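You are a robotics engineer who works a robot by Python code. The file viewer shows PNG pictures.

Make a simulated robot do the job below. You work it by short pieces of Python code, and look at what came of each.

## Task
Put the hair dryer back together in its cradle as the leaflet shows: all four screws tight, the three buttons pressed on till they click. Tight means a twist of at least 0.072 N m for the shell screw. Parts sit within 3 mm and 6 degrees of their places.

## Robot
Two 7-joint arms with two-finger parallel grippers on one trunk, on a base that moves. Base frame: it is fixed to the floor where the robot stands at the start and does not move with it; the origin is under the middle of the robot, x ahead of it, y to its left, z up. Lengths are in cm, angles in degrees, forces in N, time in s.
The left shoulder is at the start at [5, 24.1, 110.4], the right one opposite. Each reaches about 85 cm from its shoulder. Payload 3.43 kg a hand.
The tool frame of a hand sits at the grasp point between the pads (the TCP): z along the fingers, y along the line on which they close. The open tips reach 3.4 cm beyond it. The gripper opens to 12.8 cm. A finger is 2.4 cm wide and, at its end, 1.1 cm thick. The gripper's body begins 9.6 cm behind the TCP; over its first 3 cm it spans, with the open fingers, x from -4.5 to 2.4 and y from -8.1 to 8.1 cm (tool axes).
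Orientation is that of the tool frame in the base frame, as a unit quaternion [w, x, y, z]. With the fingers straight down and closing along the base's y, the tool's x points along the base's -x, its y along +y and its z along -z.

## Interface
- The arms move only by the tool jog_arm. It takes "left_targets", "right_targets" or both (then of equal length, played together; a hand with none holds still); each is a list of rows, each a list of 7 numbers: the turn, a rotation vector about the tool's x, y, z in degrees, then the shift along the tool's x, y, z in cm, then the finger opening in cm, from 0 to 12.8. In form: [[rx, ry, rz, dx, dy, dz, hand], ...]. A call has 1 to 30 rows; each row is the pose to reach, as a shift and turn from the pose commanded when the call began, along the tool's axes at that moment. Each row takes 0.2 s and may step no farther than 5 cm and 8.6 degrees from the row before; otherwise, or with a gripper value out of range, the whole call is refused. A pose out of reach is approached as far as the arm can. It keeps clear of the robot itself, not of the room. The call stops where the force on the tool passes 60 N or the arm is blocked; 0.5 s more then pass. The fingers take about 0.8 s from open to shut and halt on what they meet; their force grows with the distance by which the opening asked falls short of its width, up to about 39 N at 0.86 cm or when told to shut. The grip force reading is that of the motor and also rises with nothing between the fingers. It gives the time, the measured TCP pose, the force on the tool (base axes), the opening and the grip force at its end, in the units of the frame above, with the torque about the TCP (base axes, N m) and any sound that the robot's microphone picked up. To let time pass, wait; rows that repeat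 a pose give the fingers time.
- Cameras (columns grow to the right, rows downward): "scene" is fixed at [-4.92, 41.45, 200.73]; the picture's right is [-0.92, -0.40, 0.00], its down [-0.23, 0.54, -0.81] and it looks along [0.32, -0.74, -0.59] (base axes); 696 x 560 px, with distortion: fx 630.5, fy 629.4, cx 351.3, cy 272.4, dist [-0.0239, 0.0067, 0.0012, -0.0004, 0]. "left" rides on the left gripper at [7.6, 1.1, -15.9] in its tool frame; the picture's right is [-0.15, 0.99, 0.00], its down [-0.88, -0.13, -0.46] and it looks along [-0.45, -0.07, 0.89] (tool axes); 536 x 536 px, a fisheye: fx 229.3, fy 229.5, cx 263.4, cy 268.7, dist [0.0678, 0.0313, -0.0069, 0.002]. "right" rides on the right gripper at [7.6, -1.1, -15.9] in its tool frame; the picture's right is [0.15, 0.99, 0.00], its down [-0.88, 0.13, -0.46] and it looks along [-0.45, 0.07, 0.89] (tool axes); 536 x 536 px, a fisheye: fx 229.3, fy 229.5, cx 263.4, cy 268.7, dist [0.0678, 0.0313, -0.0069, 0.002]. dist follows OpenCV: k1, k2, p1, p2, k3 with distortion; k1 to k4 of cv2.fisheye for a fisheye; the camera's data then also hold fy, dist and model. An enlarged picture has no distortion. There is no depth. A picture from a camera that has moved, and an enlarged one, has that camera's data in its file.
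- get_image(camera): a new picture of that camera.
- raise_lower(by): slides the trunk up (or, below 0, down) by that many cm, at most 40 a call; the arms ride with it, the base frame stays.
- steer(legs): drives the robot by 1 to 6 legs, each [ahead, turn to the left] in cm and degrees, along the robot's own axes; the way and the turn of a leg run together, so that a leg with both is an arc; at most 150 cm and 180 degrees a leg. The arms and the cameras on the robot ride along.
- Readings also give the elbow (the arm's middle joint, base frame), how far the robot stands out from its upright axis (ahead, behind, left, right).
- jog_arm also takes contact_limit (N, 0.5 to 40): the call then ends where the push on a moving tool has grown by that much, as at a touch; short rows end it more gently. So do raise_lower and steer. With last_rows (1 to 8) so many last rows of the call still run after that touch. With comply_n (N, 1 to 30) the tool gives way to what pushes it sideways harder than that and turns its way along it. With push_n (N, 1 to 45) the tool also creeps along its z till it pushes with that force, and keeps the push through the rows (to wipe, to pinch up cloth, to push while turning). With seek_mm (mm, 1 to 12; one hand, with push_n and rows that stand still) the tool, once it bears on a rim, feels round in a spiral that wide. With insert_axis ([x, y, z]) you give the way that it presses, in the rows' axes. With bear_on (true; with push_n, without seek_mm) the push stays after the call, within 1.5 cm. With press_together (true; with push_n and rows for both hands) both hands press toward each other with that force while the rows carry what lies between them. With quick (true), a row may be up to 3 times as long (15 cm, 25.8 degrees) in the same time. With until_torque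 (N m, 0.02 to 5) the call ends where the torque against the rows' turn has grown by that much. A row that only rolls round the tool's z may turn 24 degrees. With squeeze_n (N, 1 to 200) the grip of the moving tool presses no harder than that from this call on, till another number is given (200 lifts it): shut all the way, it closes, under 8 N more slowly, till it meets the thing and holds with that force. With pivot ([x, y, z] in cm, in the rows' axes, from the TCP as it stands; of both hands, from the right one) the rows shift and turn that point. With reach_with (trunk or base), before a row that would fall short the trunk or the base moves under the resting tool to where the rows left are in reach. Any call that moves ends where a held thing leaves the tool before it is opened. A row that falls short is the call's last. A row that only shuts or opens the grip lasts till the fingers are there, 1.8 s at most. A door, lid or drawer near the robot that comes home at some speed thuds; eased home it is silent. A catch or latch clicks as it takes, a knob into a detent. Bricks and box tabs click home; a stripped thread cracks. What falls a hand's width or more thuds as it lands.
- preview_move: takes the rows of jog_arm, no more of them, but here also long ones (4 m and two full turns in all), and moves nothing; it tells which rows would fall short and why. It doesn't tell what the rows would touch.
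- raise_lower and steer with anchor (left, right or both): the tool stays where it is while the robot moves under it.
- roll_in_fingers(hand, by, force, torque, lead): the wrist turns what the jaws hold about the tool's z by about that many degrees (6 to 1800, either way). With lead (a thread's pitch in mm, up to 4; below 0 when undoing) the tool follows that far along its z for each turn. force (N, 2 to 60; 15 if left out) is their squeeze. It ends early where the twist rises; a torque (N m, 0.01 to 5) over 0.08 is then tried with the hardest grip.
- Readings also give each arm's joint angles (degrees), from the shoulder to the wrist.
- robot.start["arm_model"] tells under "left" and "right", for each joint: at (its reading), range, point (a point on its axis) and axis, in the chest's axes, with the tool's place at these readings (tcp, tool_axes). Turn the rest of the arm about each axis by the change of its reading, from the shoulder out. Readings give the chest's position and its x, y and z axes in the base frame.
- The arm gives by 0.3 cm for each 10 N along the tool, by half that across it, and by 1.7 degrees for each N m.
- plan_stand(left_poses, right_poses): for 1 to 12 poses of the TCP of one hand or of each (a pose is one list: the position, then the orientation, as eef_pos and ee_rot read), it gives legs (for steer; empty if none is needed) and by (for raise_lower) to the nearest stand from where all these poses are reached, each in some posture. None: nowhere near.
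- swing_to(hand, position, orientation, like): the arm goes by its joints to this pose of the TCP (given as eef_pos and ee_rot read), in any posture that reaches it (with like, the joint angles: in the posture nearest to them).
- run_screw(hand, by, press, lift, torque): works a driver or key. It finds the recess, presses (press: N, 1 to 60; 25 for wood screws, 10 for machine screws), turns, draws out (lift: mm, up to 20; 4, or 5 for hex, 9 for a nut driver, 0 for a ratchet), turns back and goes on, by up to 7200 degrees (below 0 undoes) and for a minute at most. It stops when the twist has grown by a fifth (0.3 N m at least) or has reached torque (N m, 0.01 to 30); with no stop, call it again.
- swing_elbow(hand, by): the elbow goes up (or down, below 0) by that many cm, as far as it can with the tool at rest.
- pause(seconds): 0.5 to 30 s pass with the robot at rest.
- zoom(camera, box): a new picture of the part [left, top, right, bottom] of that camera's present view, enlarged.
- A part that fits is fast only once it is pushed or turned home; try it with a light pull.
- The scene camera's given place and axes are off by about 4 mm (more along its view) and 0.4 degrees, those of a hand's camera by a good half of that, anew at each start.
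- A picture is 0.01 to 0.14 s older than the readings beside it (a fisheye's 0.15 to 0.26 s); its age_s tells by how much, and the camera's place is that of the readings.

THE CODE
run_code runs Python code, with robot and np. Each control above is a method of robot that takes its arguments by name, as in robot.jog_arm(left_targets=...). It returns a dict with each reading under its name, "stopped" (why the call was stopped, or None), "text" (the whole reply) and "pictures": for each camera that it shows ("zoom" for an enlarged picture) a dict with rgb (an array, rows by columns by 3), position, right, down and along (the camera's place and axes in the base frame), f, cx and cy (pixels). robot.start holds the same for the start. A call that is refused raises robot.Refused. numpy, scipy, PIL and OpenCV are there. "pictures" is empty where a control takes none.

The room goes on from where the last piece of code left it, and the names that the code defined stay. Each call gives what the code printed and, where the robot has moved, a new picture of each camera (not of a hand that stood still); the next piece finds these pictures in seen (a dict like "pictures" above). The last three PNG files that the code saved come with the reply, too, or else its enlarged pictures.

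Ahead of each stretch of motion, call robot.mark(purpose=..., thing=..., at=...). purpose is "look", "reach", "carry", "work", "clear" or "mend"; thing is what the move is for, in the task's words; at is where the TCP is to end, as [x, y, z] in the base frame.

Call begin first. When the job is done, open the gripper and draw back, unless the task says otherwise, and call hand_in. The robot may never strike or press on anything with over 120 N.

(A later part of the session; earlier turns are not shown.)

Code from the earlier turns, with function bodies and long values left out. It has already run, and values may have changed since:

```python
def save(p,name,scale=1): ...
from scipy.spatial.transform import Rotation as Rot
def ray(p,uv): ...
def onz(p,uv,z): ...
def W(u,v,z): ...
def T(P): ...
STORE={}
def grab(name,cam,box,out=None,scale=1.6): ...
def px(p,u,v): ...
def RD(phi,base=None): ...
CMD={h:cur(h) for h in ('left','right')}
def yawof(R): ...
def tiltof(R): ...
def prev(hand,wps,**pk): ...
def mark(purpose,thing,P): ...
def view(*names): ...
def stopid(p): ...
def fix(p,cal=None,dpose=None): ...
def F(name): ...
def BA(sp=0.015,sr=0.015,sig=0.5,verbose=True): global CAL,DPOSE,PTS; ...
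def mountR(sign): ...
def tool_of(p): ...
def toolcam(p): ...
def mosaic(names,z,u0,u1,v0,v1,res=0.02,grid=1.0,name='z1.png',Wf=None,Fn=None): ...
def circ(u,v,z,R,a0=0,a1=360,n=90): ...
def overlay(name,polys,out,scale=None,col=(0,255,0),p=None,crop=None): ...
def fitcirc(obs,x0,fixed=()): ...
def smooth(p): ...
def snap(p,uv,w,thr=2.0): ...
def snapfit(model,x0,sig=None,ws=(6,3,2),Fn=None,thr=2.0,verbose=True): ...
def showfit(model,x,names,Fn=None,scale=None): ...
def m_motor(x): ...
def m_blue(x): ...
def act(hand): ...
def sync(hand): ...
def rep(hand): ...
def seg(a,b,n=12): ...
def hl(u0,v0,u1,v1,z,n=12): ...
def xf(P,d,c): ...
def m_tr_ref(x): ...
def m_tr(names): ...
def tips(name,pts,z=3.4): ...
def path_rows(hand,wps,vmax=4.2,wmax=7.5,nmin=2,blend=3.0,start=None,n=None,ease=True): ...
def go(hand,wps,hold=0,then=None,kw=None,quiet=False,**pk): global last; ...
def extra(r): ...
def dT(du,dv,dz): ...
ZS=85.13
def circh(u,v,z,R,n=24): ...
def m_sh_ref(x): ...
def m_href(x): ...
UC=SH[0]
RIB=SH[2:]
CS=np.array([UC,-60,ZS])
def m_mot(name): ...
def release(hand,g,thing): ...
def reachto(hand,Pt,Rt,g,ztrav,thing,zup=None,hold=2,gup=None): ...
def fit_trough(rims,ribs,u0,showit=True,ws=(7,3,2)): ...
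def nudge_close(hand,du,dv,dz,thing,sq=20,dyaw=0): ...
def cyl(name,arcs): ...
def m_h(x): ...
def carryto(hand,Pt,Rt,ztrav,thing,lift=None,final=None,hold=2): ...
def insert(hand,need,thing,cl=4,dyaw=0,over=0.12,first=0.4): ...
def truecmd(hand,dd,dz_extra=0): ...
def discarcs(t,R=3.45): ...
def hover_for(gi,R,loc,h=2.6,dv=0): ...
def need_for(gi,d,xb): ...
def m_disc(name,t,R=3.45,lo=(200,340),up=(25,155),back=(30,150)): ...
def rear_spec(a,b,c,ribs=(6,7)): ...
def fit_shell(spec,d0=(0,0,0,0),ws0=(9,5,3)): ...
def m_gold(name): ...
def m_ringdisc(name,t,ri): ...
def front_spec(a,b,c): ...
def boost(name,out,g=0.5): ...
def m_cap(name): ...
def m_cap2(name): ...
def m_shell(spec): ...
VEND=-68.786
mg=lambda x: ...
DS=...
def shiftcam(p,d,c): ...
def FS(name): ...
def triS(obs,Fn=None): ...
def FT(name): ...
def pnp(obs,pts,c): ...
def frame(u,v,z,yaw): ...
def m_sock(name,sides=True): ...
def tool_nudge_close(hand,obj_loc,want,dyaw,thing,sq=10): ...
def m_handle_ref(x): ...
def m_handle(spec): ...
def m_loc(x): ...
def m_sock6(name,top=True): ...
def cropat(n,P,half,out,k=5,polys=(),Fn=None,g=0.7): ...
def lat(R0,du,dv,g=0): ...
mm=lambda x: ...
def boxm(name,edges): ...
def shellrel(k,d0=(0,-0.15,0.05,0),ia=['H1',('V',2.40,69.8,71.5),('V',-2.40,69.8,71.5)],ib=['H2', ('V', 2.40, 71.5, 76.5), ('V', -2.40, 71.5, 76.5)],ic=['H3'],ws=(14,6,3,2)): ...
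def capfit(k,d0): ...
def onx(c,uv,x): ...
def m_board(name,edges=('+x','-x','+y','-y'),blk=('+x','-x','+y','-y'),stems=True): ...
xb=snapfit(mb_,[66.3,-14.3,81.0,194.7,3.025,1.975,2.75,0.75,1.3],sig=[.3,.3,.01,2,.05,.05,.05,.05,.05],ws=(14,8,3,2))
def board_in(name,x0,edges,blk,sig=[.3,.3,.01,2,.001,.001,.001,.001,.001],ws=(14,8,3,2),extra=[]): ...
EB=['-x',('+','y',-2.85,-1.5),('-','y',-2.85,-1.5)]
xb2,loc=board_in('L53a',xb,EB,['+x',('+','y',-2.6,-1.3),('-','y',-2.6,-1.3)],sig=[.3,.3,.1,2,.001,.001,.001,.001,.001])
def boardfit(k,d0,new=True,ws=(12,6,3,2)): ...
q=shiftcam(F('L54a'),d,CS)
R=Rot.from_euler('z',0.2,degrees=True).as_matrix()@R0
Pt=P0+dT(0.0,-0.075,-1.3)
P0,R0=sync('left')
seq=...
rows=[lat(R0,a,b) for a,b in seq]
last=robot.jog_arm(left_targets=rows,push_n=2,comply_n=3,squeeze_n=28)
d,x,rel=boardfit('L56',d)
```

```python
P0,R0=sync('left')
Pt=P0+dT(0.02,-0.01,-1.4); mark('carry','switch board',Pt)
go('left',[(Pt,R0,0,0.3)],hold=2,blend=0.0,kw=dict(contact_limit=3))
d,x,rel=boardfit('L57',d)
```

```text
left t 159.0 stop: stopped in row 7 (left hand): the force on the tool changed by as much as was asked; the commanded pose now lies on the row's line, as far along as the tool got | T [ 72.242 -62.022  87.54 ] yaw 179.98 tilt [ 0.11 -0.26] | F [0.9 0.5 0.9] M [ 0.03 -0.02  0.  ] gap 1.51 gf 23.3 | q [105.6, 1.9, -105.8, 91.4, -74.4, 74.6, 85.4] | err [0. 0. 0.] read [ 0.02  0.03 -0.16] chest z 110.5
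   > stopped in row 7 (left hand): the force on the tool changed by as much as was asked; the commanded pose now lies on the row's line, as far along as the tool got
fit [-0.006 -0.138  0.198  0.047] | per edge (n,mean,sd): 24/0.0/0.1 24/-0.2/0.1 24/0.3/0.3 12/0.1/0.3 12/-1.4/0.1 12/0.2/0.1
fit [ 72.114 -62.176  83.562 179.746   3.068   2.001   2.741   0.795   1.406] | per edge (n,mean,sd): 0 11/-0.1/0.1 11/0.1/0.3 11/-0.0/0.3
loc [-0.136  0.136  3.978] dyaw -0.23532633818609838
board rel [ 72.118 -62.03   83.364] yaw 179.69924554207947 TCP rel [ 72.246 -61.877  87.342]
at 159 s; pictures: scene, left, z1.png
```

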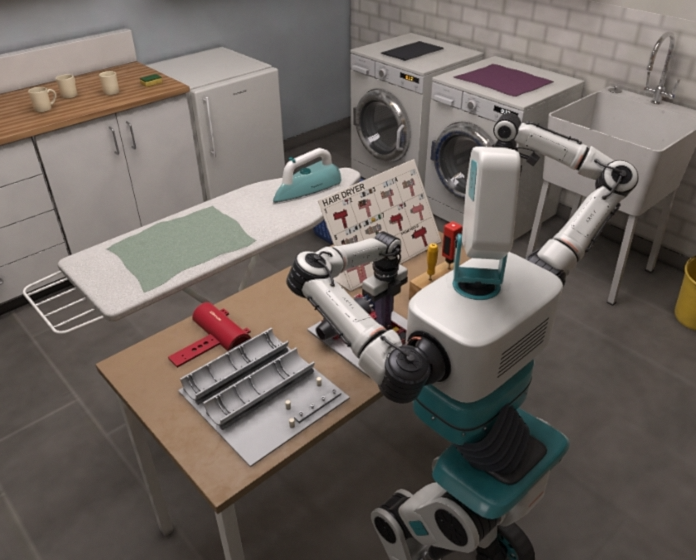

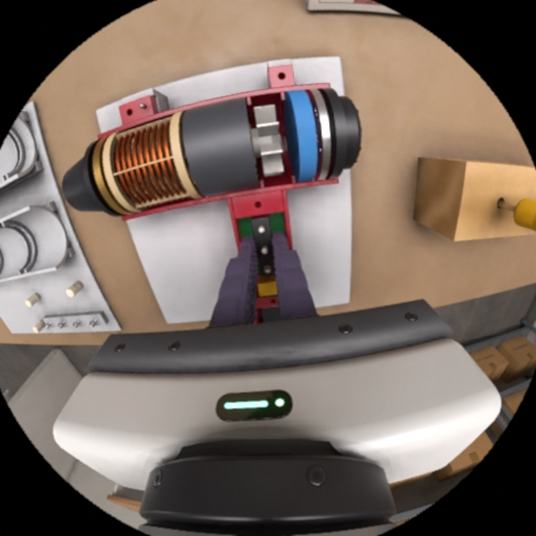

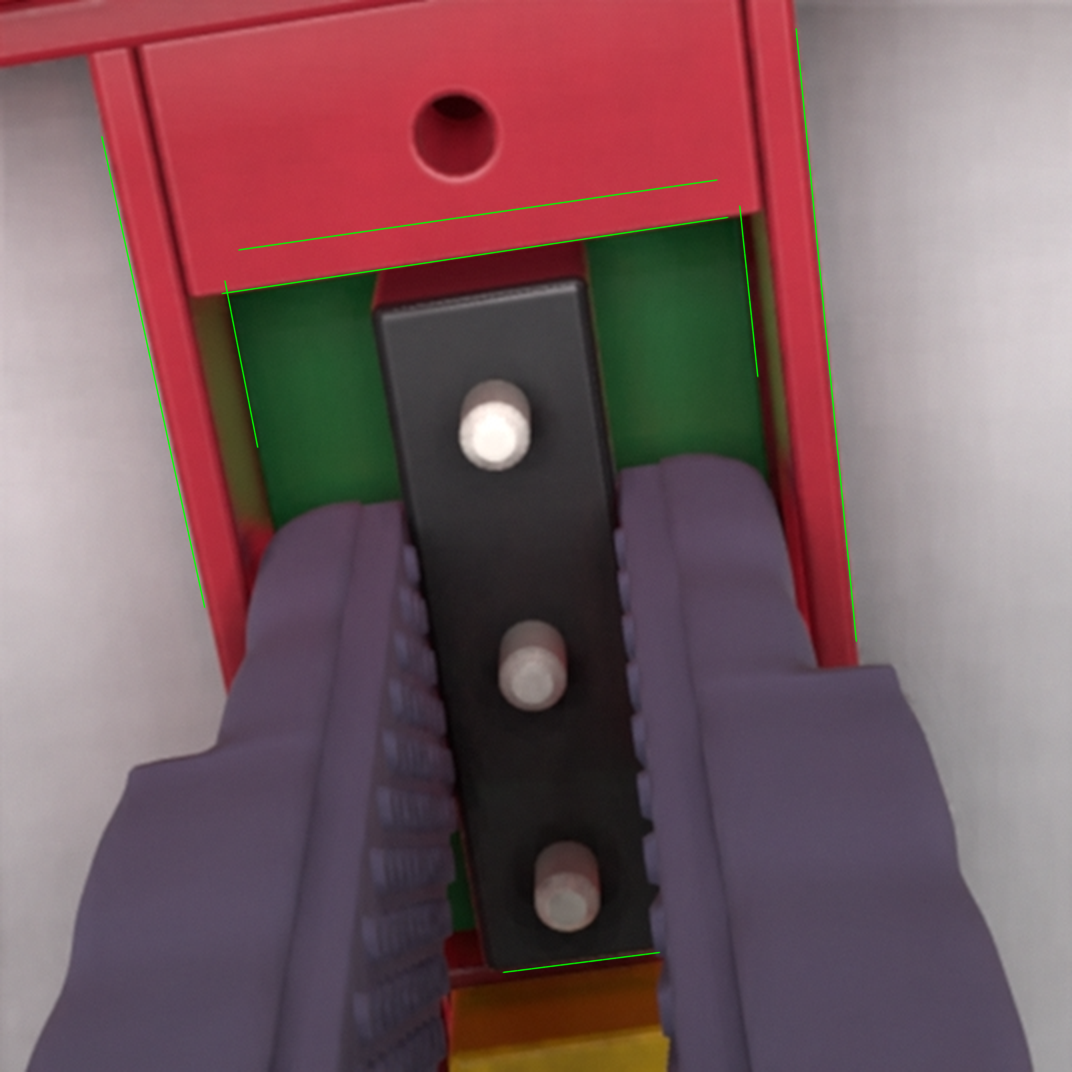

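```python
q=shiftcam(F('L57a'),d,CS)
for p_ in [(495,436),(533,679),(567,901)]: print(T(onz(q,px(STORE['L57a'],*p_),85.31)).round(3))
print(last['stands out'],last['robot x, y, heading'],last['trunk travel left (down, up)'],last['chest position'])
grab('S57body','scene',[330,330,600,560],'z1.png',1.6)
grab('S57top','scene',[160,290,260,375],'z2.png',1.6)
p=robot.get_image(camera='right')['pictures']['right']; save(p,'z3.png',1.6)
```

```text
[ 74.04 -62.03  85.31]
[ 72.132 -62.024  85.31 ]
[ 70.231 -62.013  85.31 ]
[49.4, 28.0, 29.8, 57.4] [7.67, -64.19, -23.8] [-27.6, 12.5] [7.43, -64.54, 110.5]
at 159 s; pictures: z1.png, z2.png, z3.png
```

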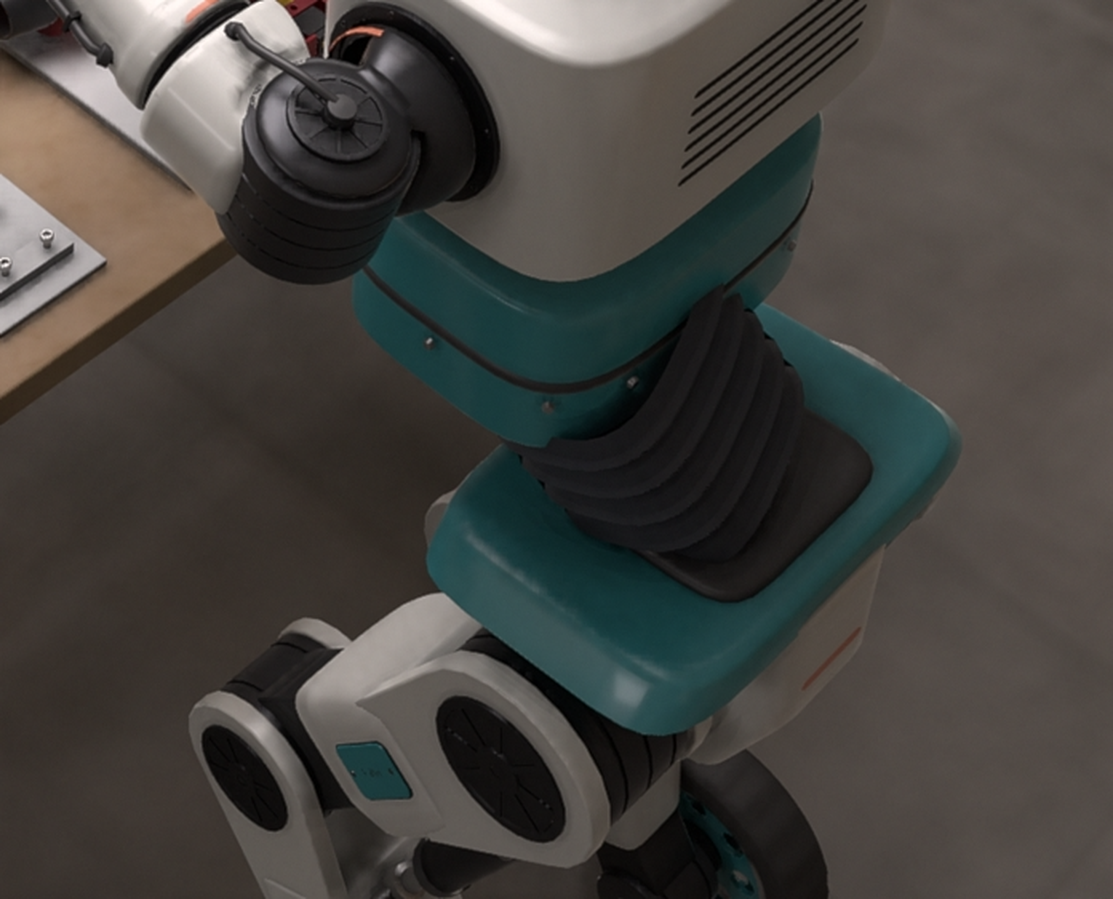

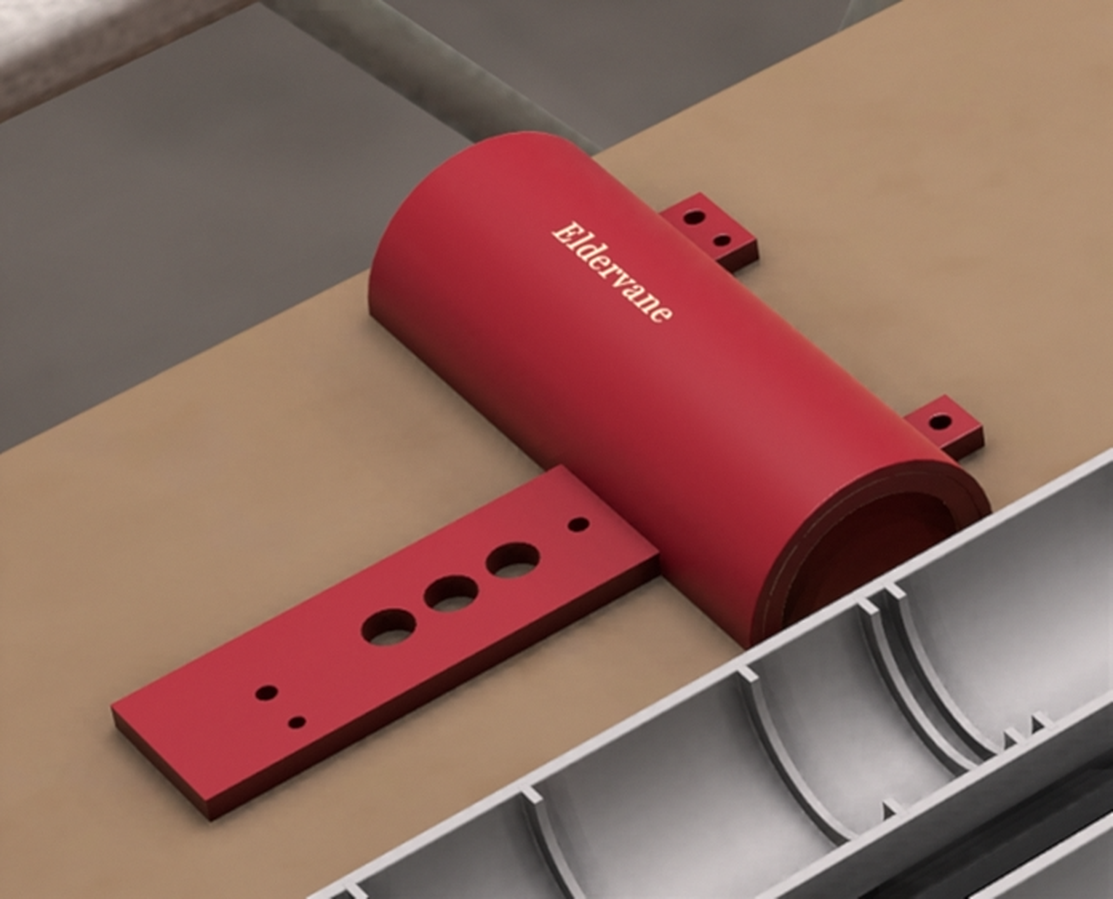

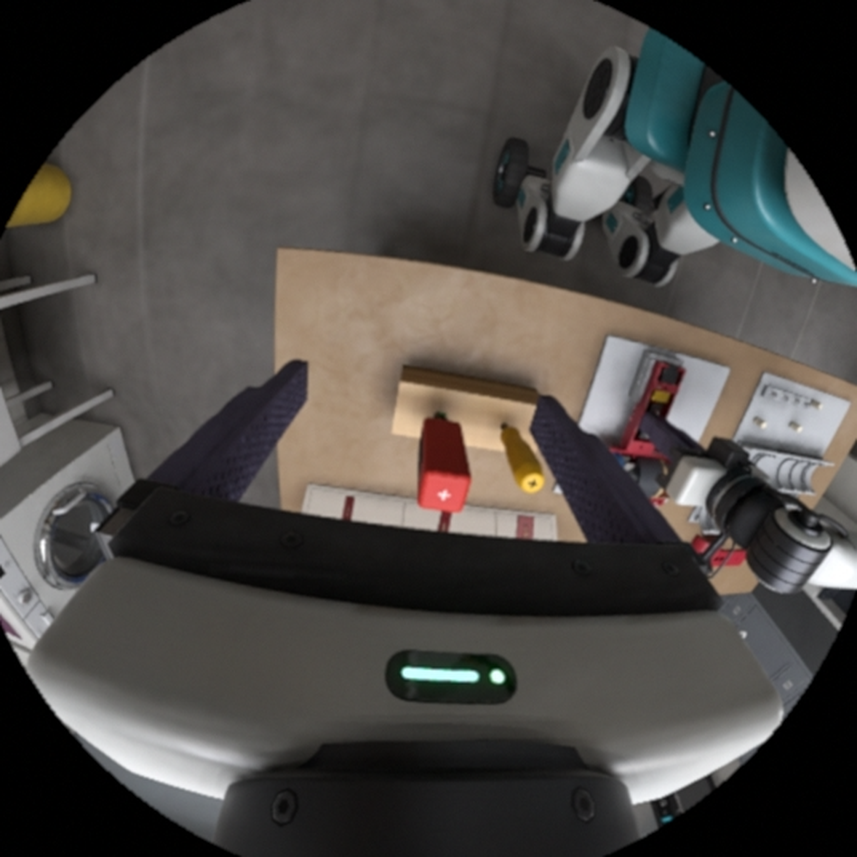

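```python
STEM=[(74.04,-62.03),(72.132,-62.024),(70.231,-62.013)]
P0,R0=sync('left'); Pt=P0+dT(0,0,7.0); mark('clear','switch board',Pt)
go('left',[(P0,R0,1.8)],n=1,ease=False)
go('left',[(P0+dT(0,0,1.6),R0,1.8,0.9),(Pt,R0,3.0,3.0)],hold=1,blend=1.0)
k='L58'; grab(k+'a','left',[220,180,310,270],'z1.png',2); grab(k+'c','left',[140,60,380,300],'z2.png',2)
```

```text
left t 159.8 stop: None | T [ 72.308 -62.095  87.418] yaw 180.33 tilt [ 0.22 -0.18] | F [ 0.  -0.3  0.6] M [-0.01 -0.   -0.01] gap 1.79 gf 0.0 | q [105.6, 1.8, -105.9, 91.2, -74.3, 74.6, 85.7] | err [ 0.07 -0.07 -0.12] read [-0.12 -0.13 -0.14] chest z 110.5
   > left_mean force: [0.21, -0.32, 0.16]
   > right_mean force: [0.02, -0.08, 0.22]
left t 161.4 stop: None | T [ 72.182 -62.095  94.477] yaw 180.34 tilt [ 0.21 -0.3 ] | F [-0.1  0.1  0.1] M [ 0.04 -0.01 -0.01] gap 2.99 gf 0.1 | q [111.4, 3.0, -100.0, 89.8, -68.5, 81.5, 83.8] | err [-0.06 -0.07 -0.06] read [-0.04 -0.08 -0.07] chest z 110.5
at 161 s; pictures: scene, left, z1.png, z2.png
```

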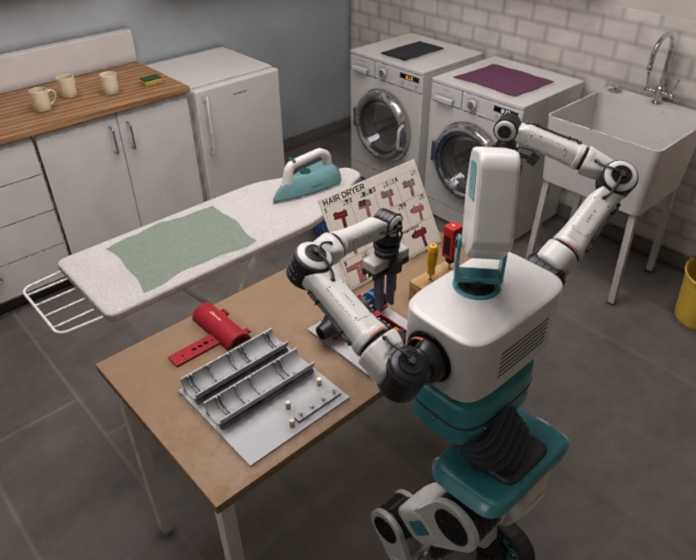

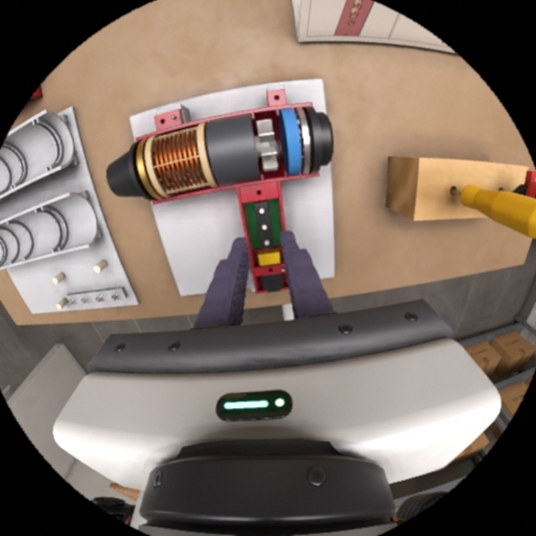

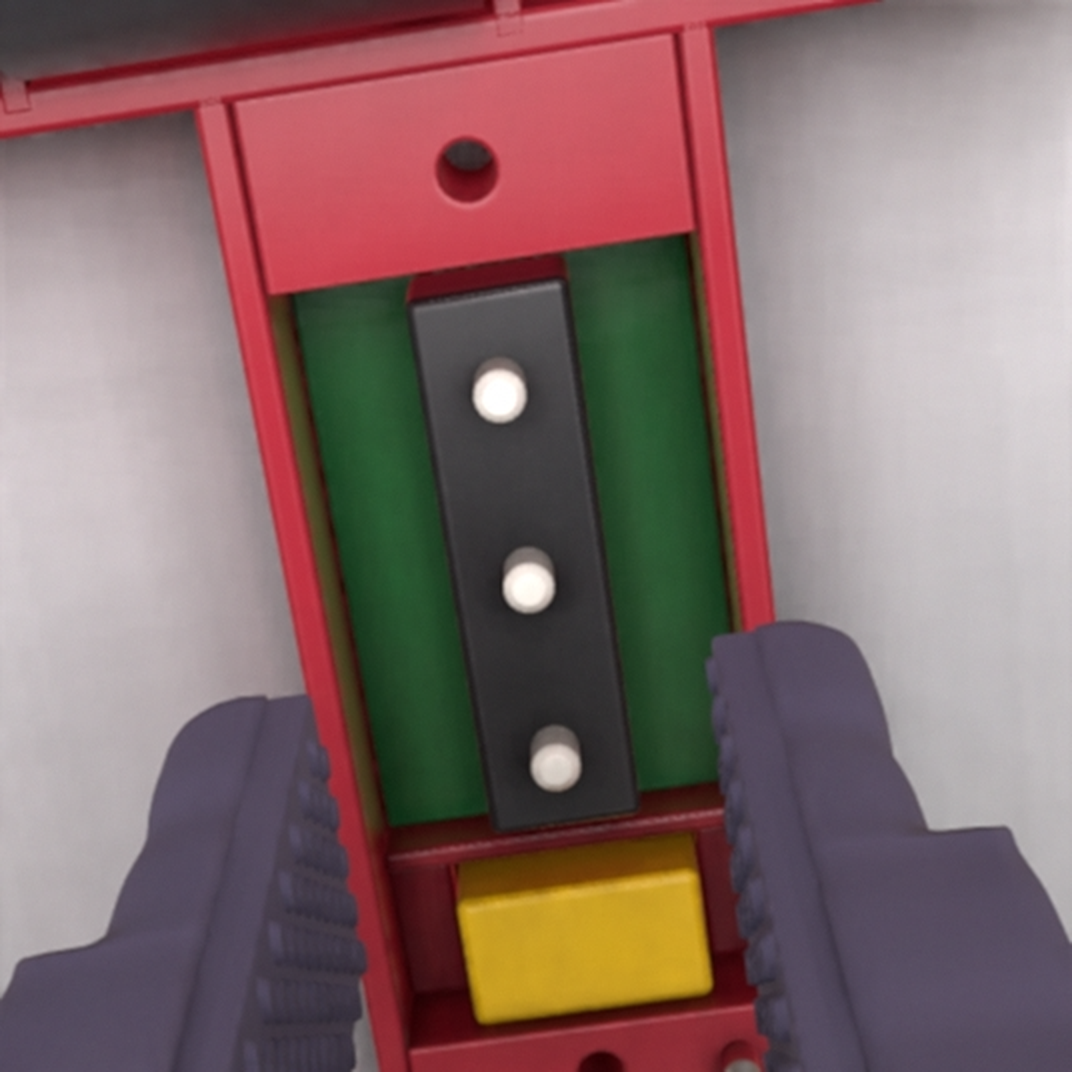

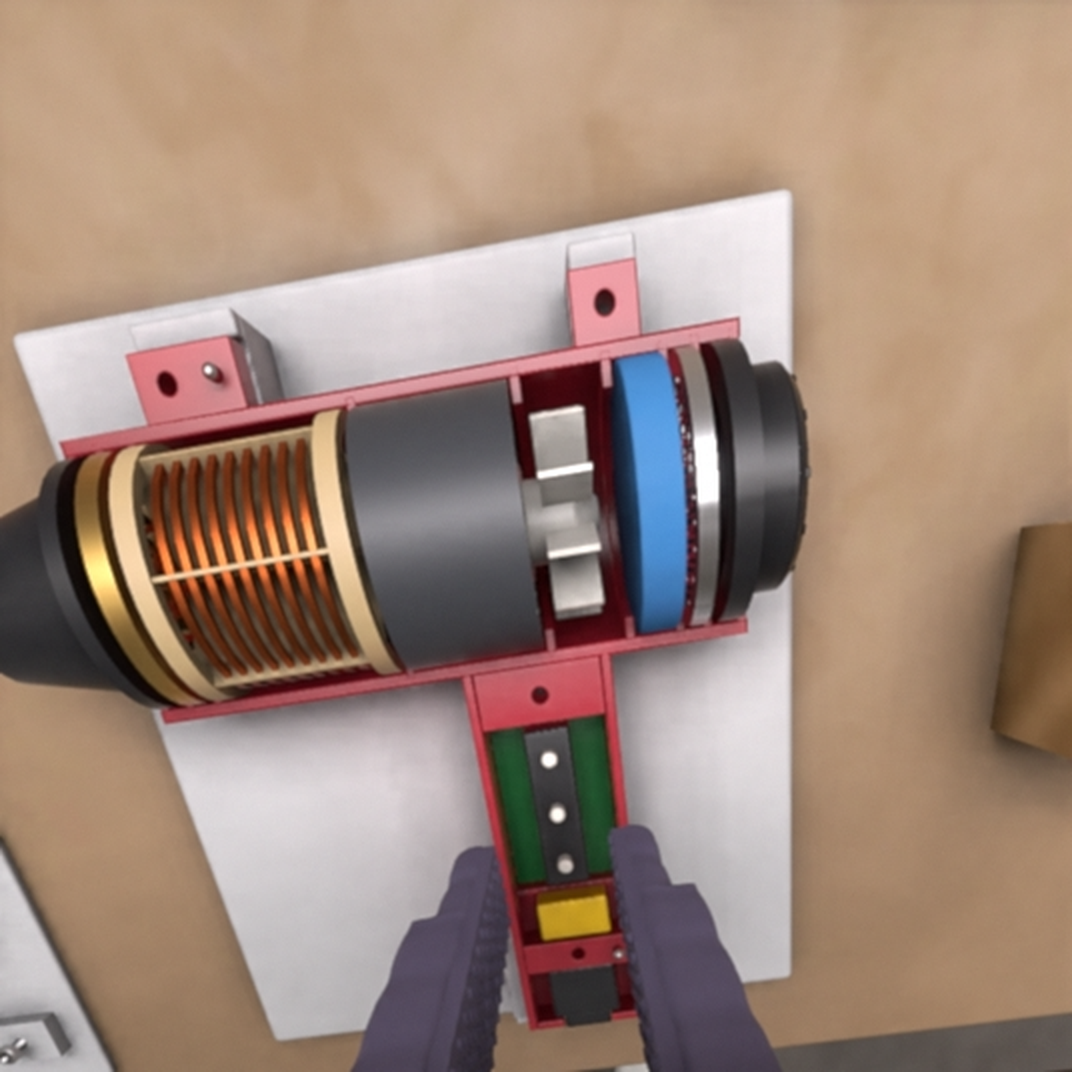

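```python
grab('L58d','left',[255,70,345,190],'z1.png',2); grab('L58e','left',[100,95,200,210],'z2.png',2); grab('L58f','left',[230,235,345,310],'z3.png',2); grab('L58g','left',[160,240,240,310],None,2)
spec={'L58a':['H2',('U',75.306,1.8),('V',2.40,71.0,76.5),('V',-2.40,71.5,76.5)],'L58d':['H3'],'L58e':['H4'],'L58f':['H1']}
m=m_handle(spec); d=snapfit(m,(0,-0.15,0.03,0),sig=[.3,.3,.3,.3],ws=(12,6,3,2)); DS['L58']=d
q=FS('L58a')
for p_ in [(500,398),(529,589),(556,769)]: print(T(onz(q,px(STORE['L58a'],*p_),85.31)).round(3))
view('L58d','L58e','L58f')
```

```text
fit [-0.023 -0.16   0.476  0.208] | per edge (n,mean,sd): 21/-0.8/0.4 24/-0.6/0.4 24/-0.3/0.2 24/0.3/0.2 12/0.3/0.2 11/-0.9/0.0 12/0.4/0.1
[ 74.069 -62.072  85.31 ]
[ 72.175 -62.078  85.31 ]
[ 70.267 -62.08   85.31 ]
at 161 s; pictures: z1.png, z2.png, z3.png
```

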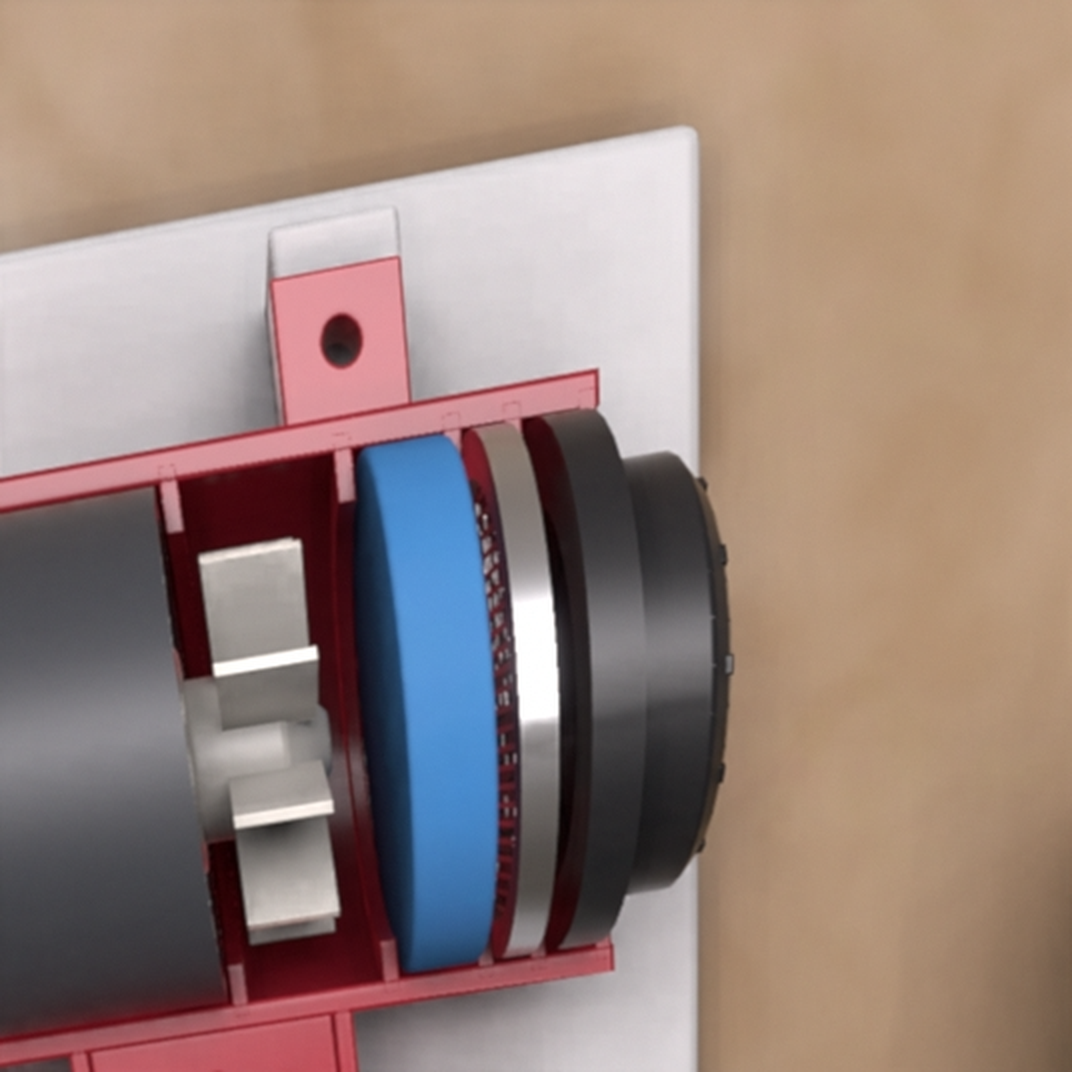

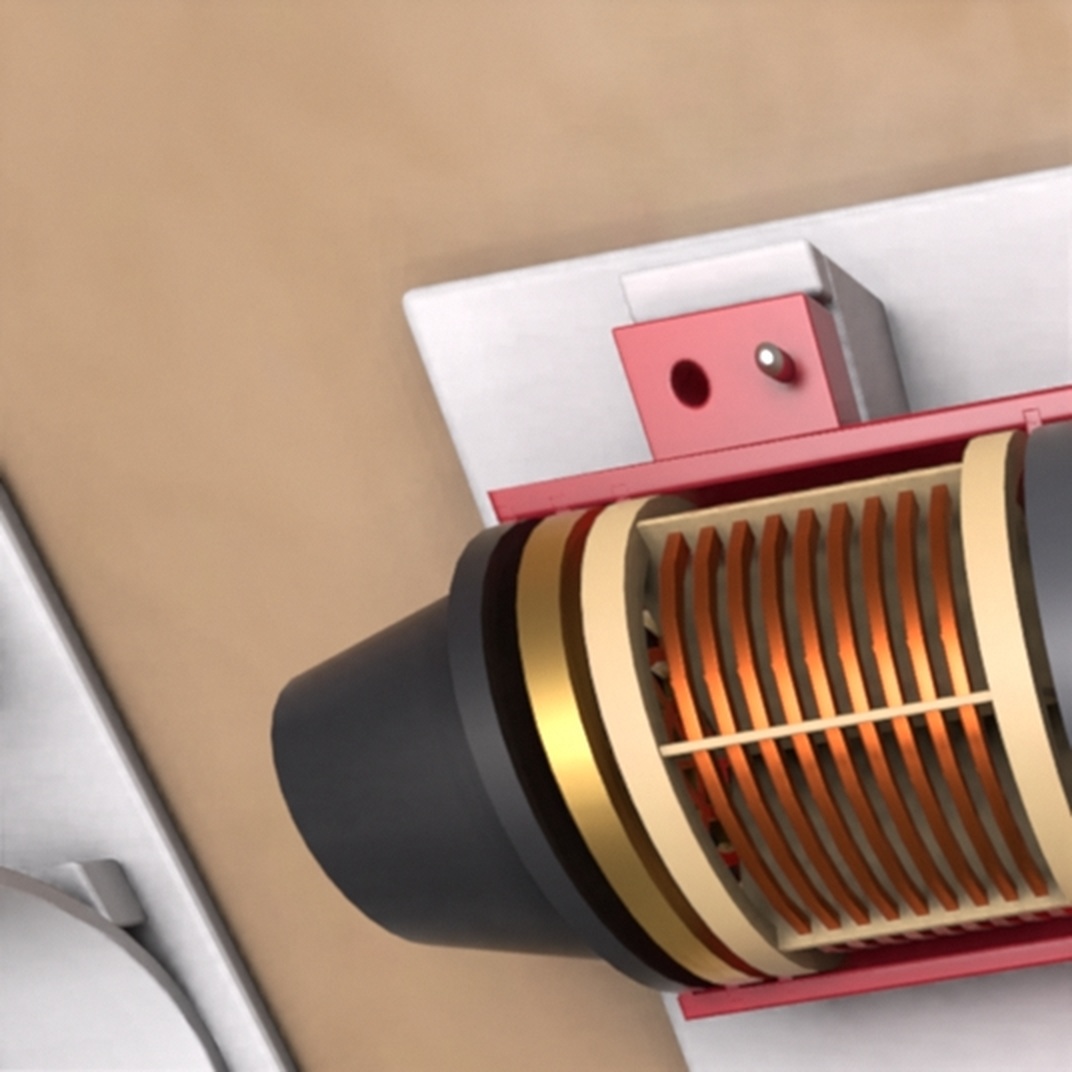

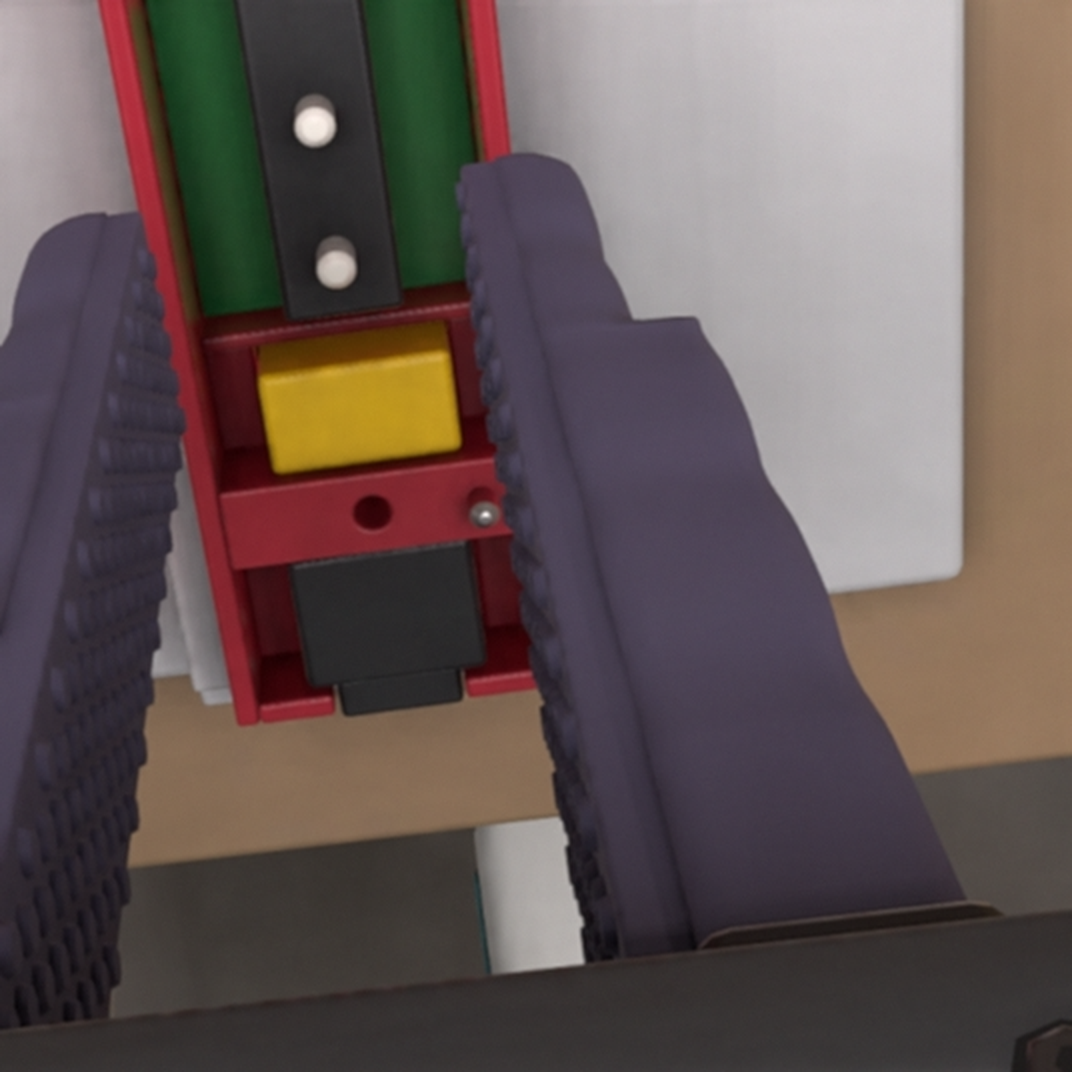

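```python
print(RIB,VEND)
def ringpts(v,lean,zc,r,a0,a1,yaw=0,uc=UC,n=20):
    a=np.radians(np.linspace(a0,a1,n)); l=np.radians(lean); y=np.radians(yaw)
    return np.array([W(uc+r*np.cos(t),v+r*np.sin(t)*np.sin(l)+r*np.cos(t)*np.sin(y),zc+r*np.sin(t)*np.cos(l)) for t in a])
def m_fl(names,offs,arc):
    def m(x):
        v,lean,zc,r,yaw,th=x
        return [(n,ringpts(v+o*th,lean,zc-o*th*np.sin(np.radians(lean)),r,*arc[n],yaw)) for n in names for o in offs]
    return m
q=FS('L58e')
for p_ in [(450,640),(483,640),(517,640),(555,640)]:
    # intersect with the cylinder of radius 3.4
    c=T(q['position']); dd=T(ray(q,px(STORE['L58e'],*p_))); A=dd[0]**2+dd[2]**2; B=2*((c[0]-UC)*dd[0]+(c[2]-85.1)*dd[2]); C=(c[0]-UC)**2+(c[2]-85.1)**2-3.42**2
    t=(-B-np.sqrt(B*B-4*A*C))/(2*A); print(p_,(c+t*dd).round(2))
q=FS('L58d')
for p_ in [(592,700),(645,700),(515,700),(558,700)]:
    c=T(q['position']); dd=T(ray(q,px(STORE['L58d'],*p_))); A=dd[0]**2+dd[2]**2; B=2*((c[0]-UC)*dd[0]+(c[2]-85.1)*dd[2]); C=(c[0]-UC)**2+(c[2]-85.1)**2-3.42**2
    t=(-B-np.sqrt(B*B-4*A*C))/(2*A); print(p_,(c+t*dd).round(2))
print(T(onz(FS('L58e'),px(STORE['L58e'],488,492),ZS)),T(onz(FS('L58e'),px(STORE['L58e'],686,1019),ZS)),T(onz(FS('L58d'),px(STORE['L58d'],598,369),ZS)),T(onz(FS('L58d'),px(STORE['L58d'],614,969),ZS)))
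```

```text
[-49.921 -50.775 -51.725 -58.084 -62.639 -65.144 -66.699 -67.547 -68.604] -68.786
(450, 640) [ 82.71 -50.    88.02]
(483, 640) [ 82.64 -50.48  88.06]
(517, 640) [ 82.56 -50.97  88.11]
(555, 640) [ 82.48 -51.51  88.15]
(592, 700) [ 80.73 -67.8   88.51]
(645, 700) [ 80.63 -68.49  88.51]
(515, 700) [ 80.88 -66.8   88.52]
(558, 700) [ 80.79 -67.36  88.52]
[ 84.845 -49.756  85.13 ] [ 77.067 -49.77   85.13 ] [ 84.834 -68.766  85.13 ] [ 77.07  -68.767  85.13 ]
at 161 s; pictures: none, as the robot has not moved
```

```python
Rt=RD(90); Pt=W(103.13,-23.95,85.2)
mark('reach','top shell',Pt)
last=robot.steer(legs=[[6.0,-7.0]]); sync('left'); sync('right'); rep('left'); extra(last)
b=last['robot x, y, heading']; print('base',T(np.array([b[0],b[1],0])),b[2]+23.6)
P0,R0=CMD['left']
prev('left',[(Pt+dT(-4,-6,8.5),RD(100),6.4),(Pt+dT(0,0,3),Rt,6.4),(Pt+dT(0,0,-1.4),Rt,6.4)]);
```

```text
left t 162.6 stop: None | T [ 77.278 -67.372  94.442] yaw 173.19 tilt [ 0.2  -0.33] | F [ 0.5 -0.3 -0.1] M [-0.04 -0.05 -0.03] gap 2.99 gf 0.1 | q [111.3, 2.9, -100.1, 89.8, -68.5, 81.5, 83.8] | err [0. 0. 0.] read [-0.13  0.19 -0.09] chest z 110.45
base [ 38.936 -56.748   0.   ] -7.099999999999998
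16 every row is in reach
at 163 s; pictures: scene, right, left
```

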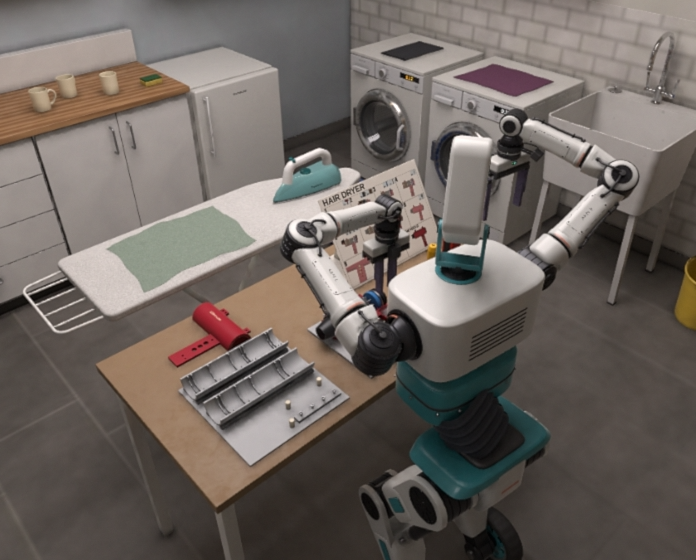

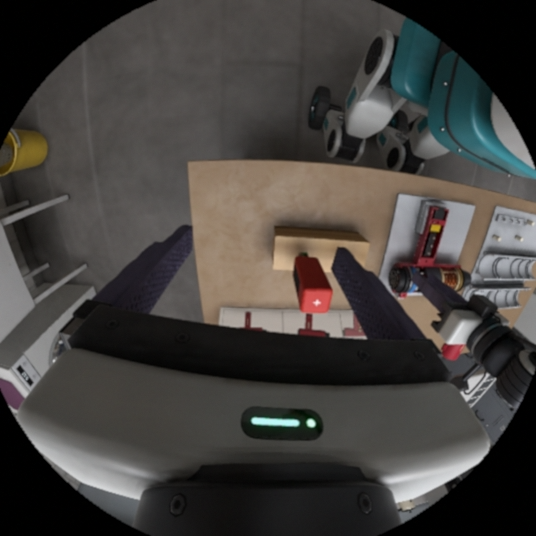

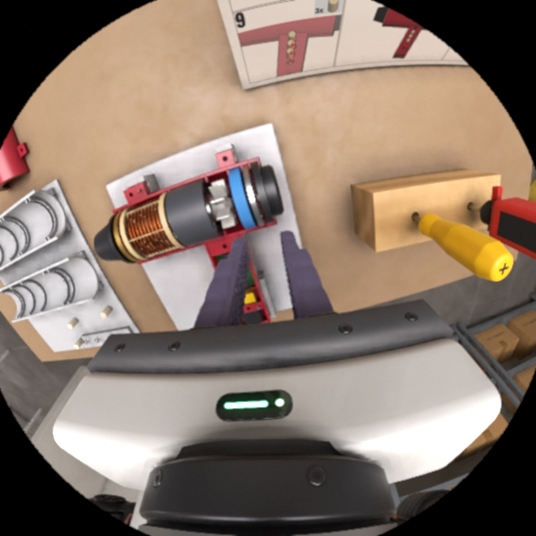

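```python
grab('L59drv','left',[340,140,536,336],None,2); grab('R59drv','right',[255,210,385,340],None,2); grab('L59leaf','left',[215,0,480,100],None,2); grab('R59tray','right',[380,180,536,336],None,2); grab('L59c','left',[90,100,310,320],None,2)
Rt=RD(90.2); Pt=W(103.13,-23.95,85.2); mark('reach','top shell',Pt)
P0,R0=CMD['left']
go('left',[(Pt+dT(-1.5,-2.5,7.0),RD(92),6.4),(Pt+dT(0,0,2.5),Rt,6.4,3.0),(Pt,Rt,6.4,1.5)],hold=2,blend=3)
k='L60'; grab(k+'a','left',[205,190,325,320],'z1.png',2); grab(k+'c','left',[90,60,380,300],'z2.png',2)
```

```text
left t 166.5 stop: None | T [102.917 -23.956  85.002] yaw 90.40 tilt [-0.28  0.05] | F [-0.3  0.3 -0.8] M [-0.01  0.02 -0.01] gap 6.37 gf 0.1 | q [94.5, 40.5, -104.3, 49.8, -80.0, 83.8, -74.1] | err [-0.21 -0.01 -0.2 ] read [ 0.15  0.05 -0.01] chest z 110.26
   > left_mean force: [-0.12, 0.07, -0.21]
   > right_mean force: [-0.1, -0.75, -0.21]
at 167 s; pictures: scene, left, z1.png, z2.png
```

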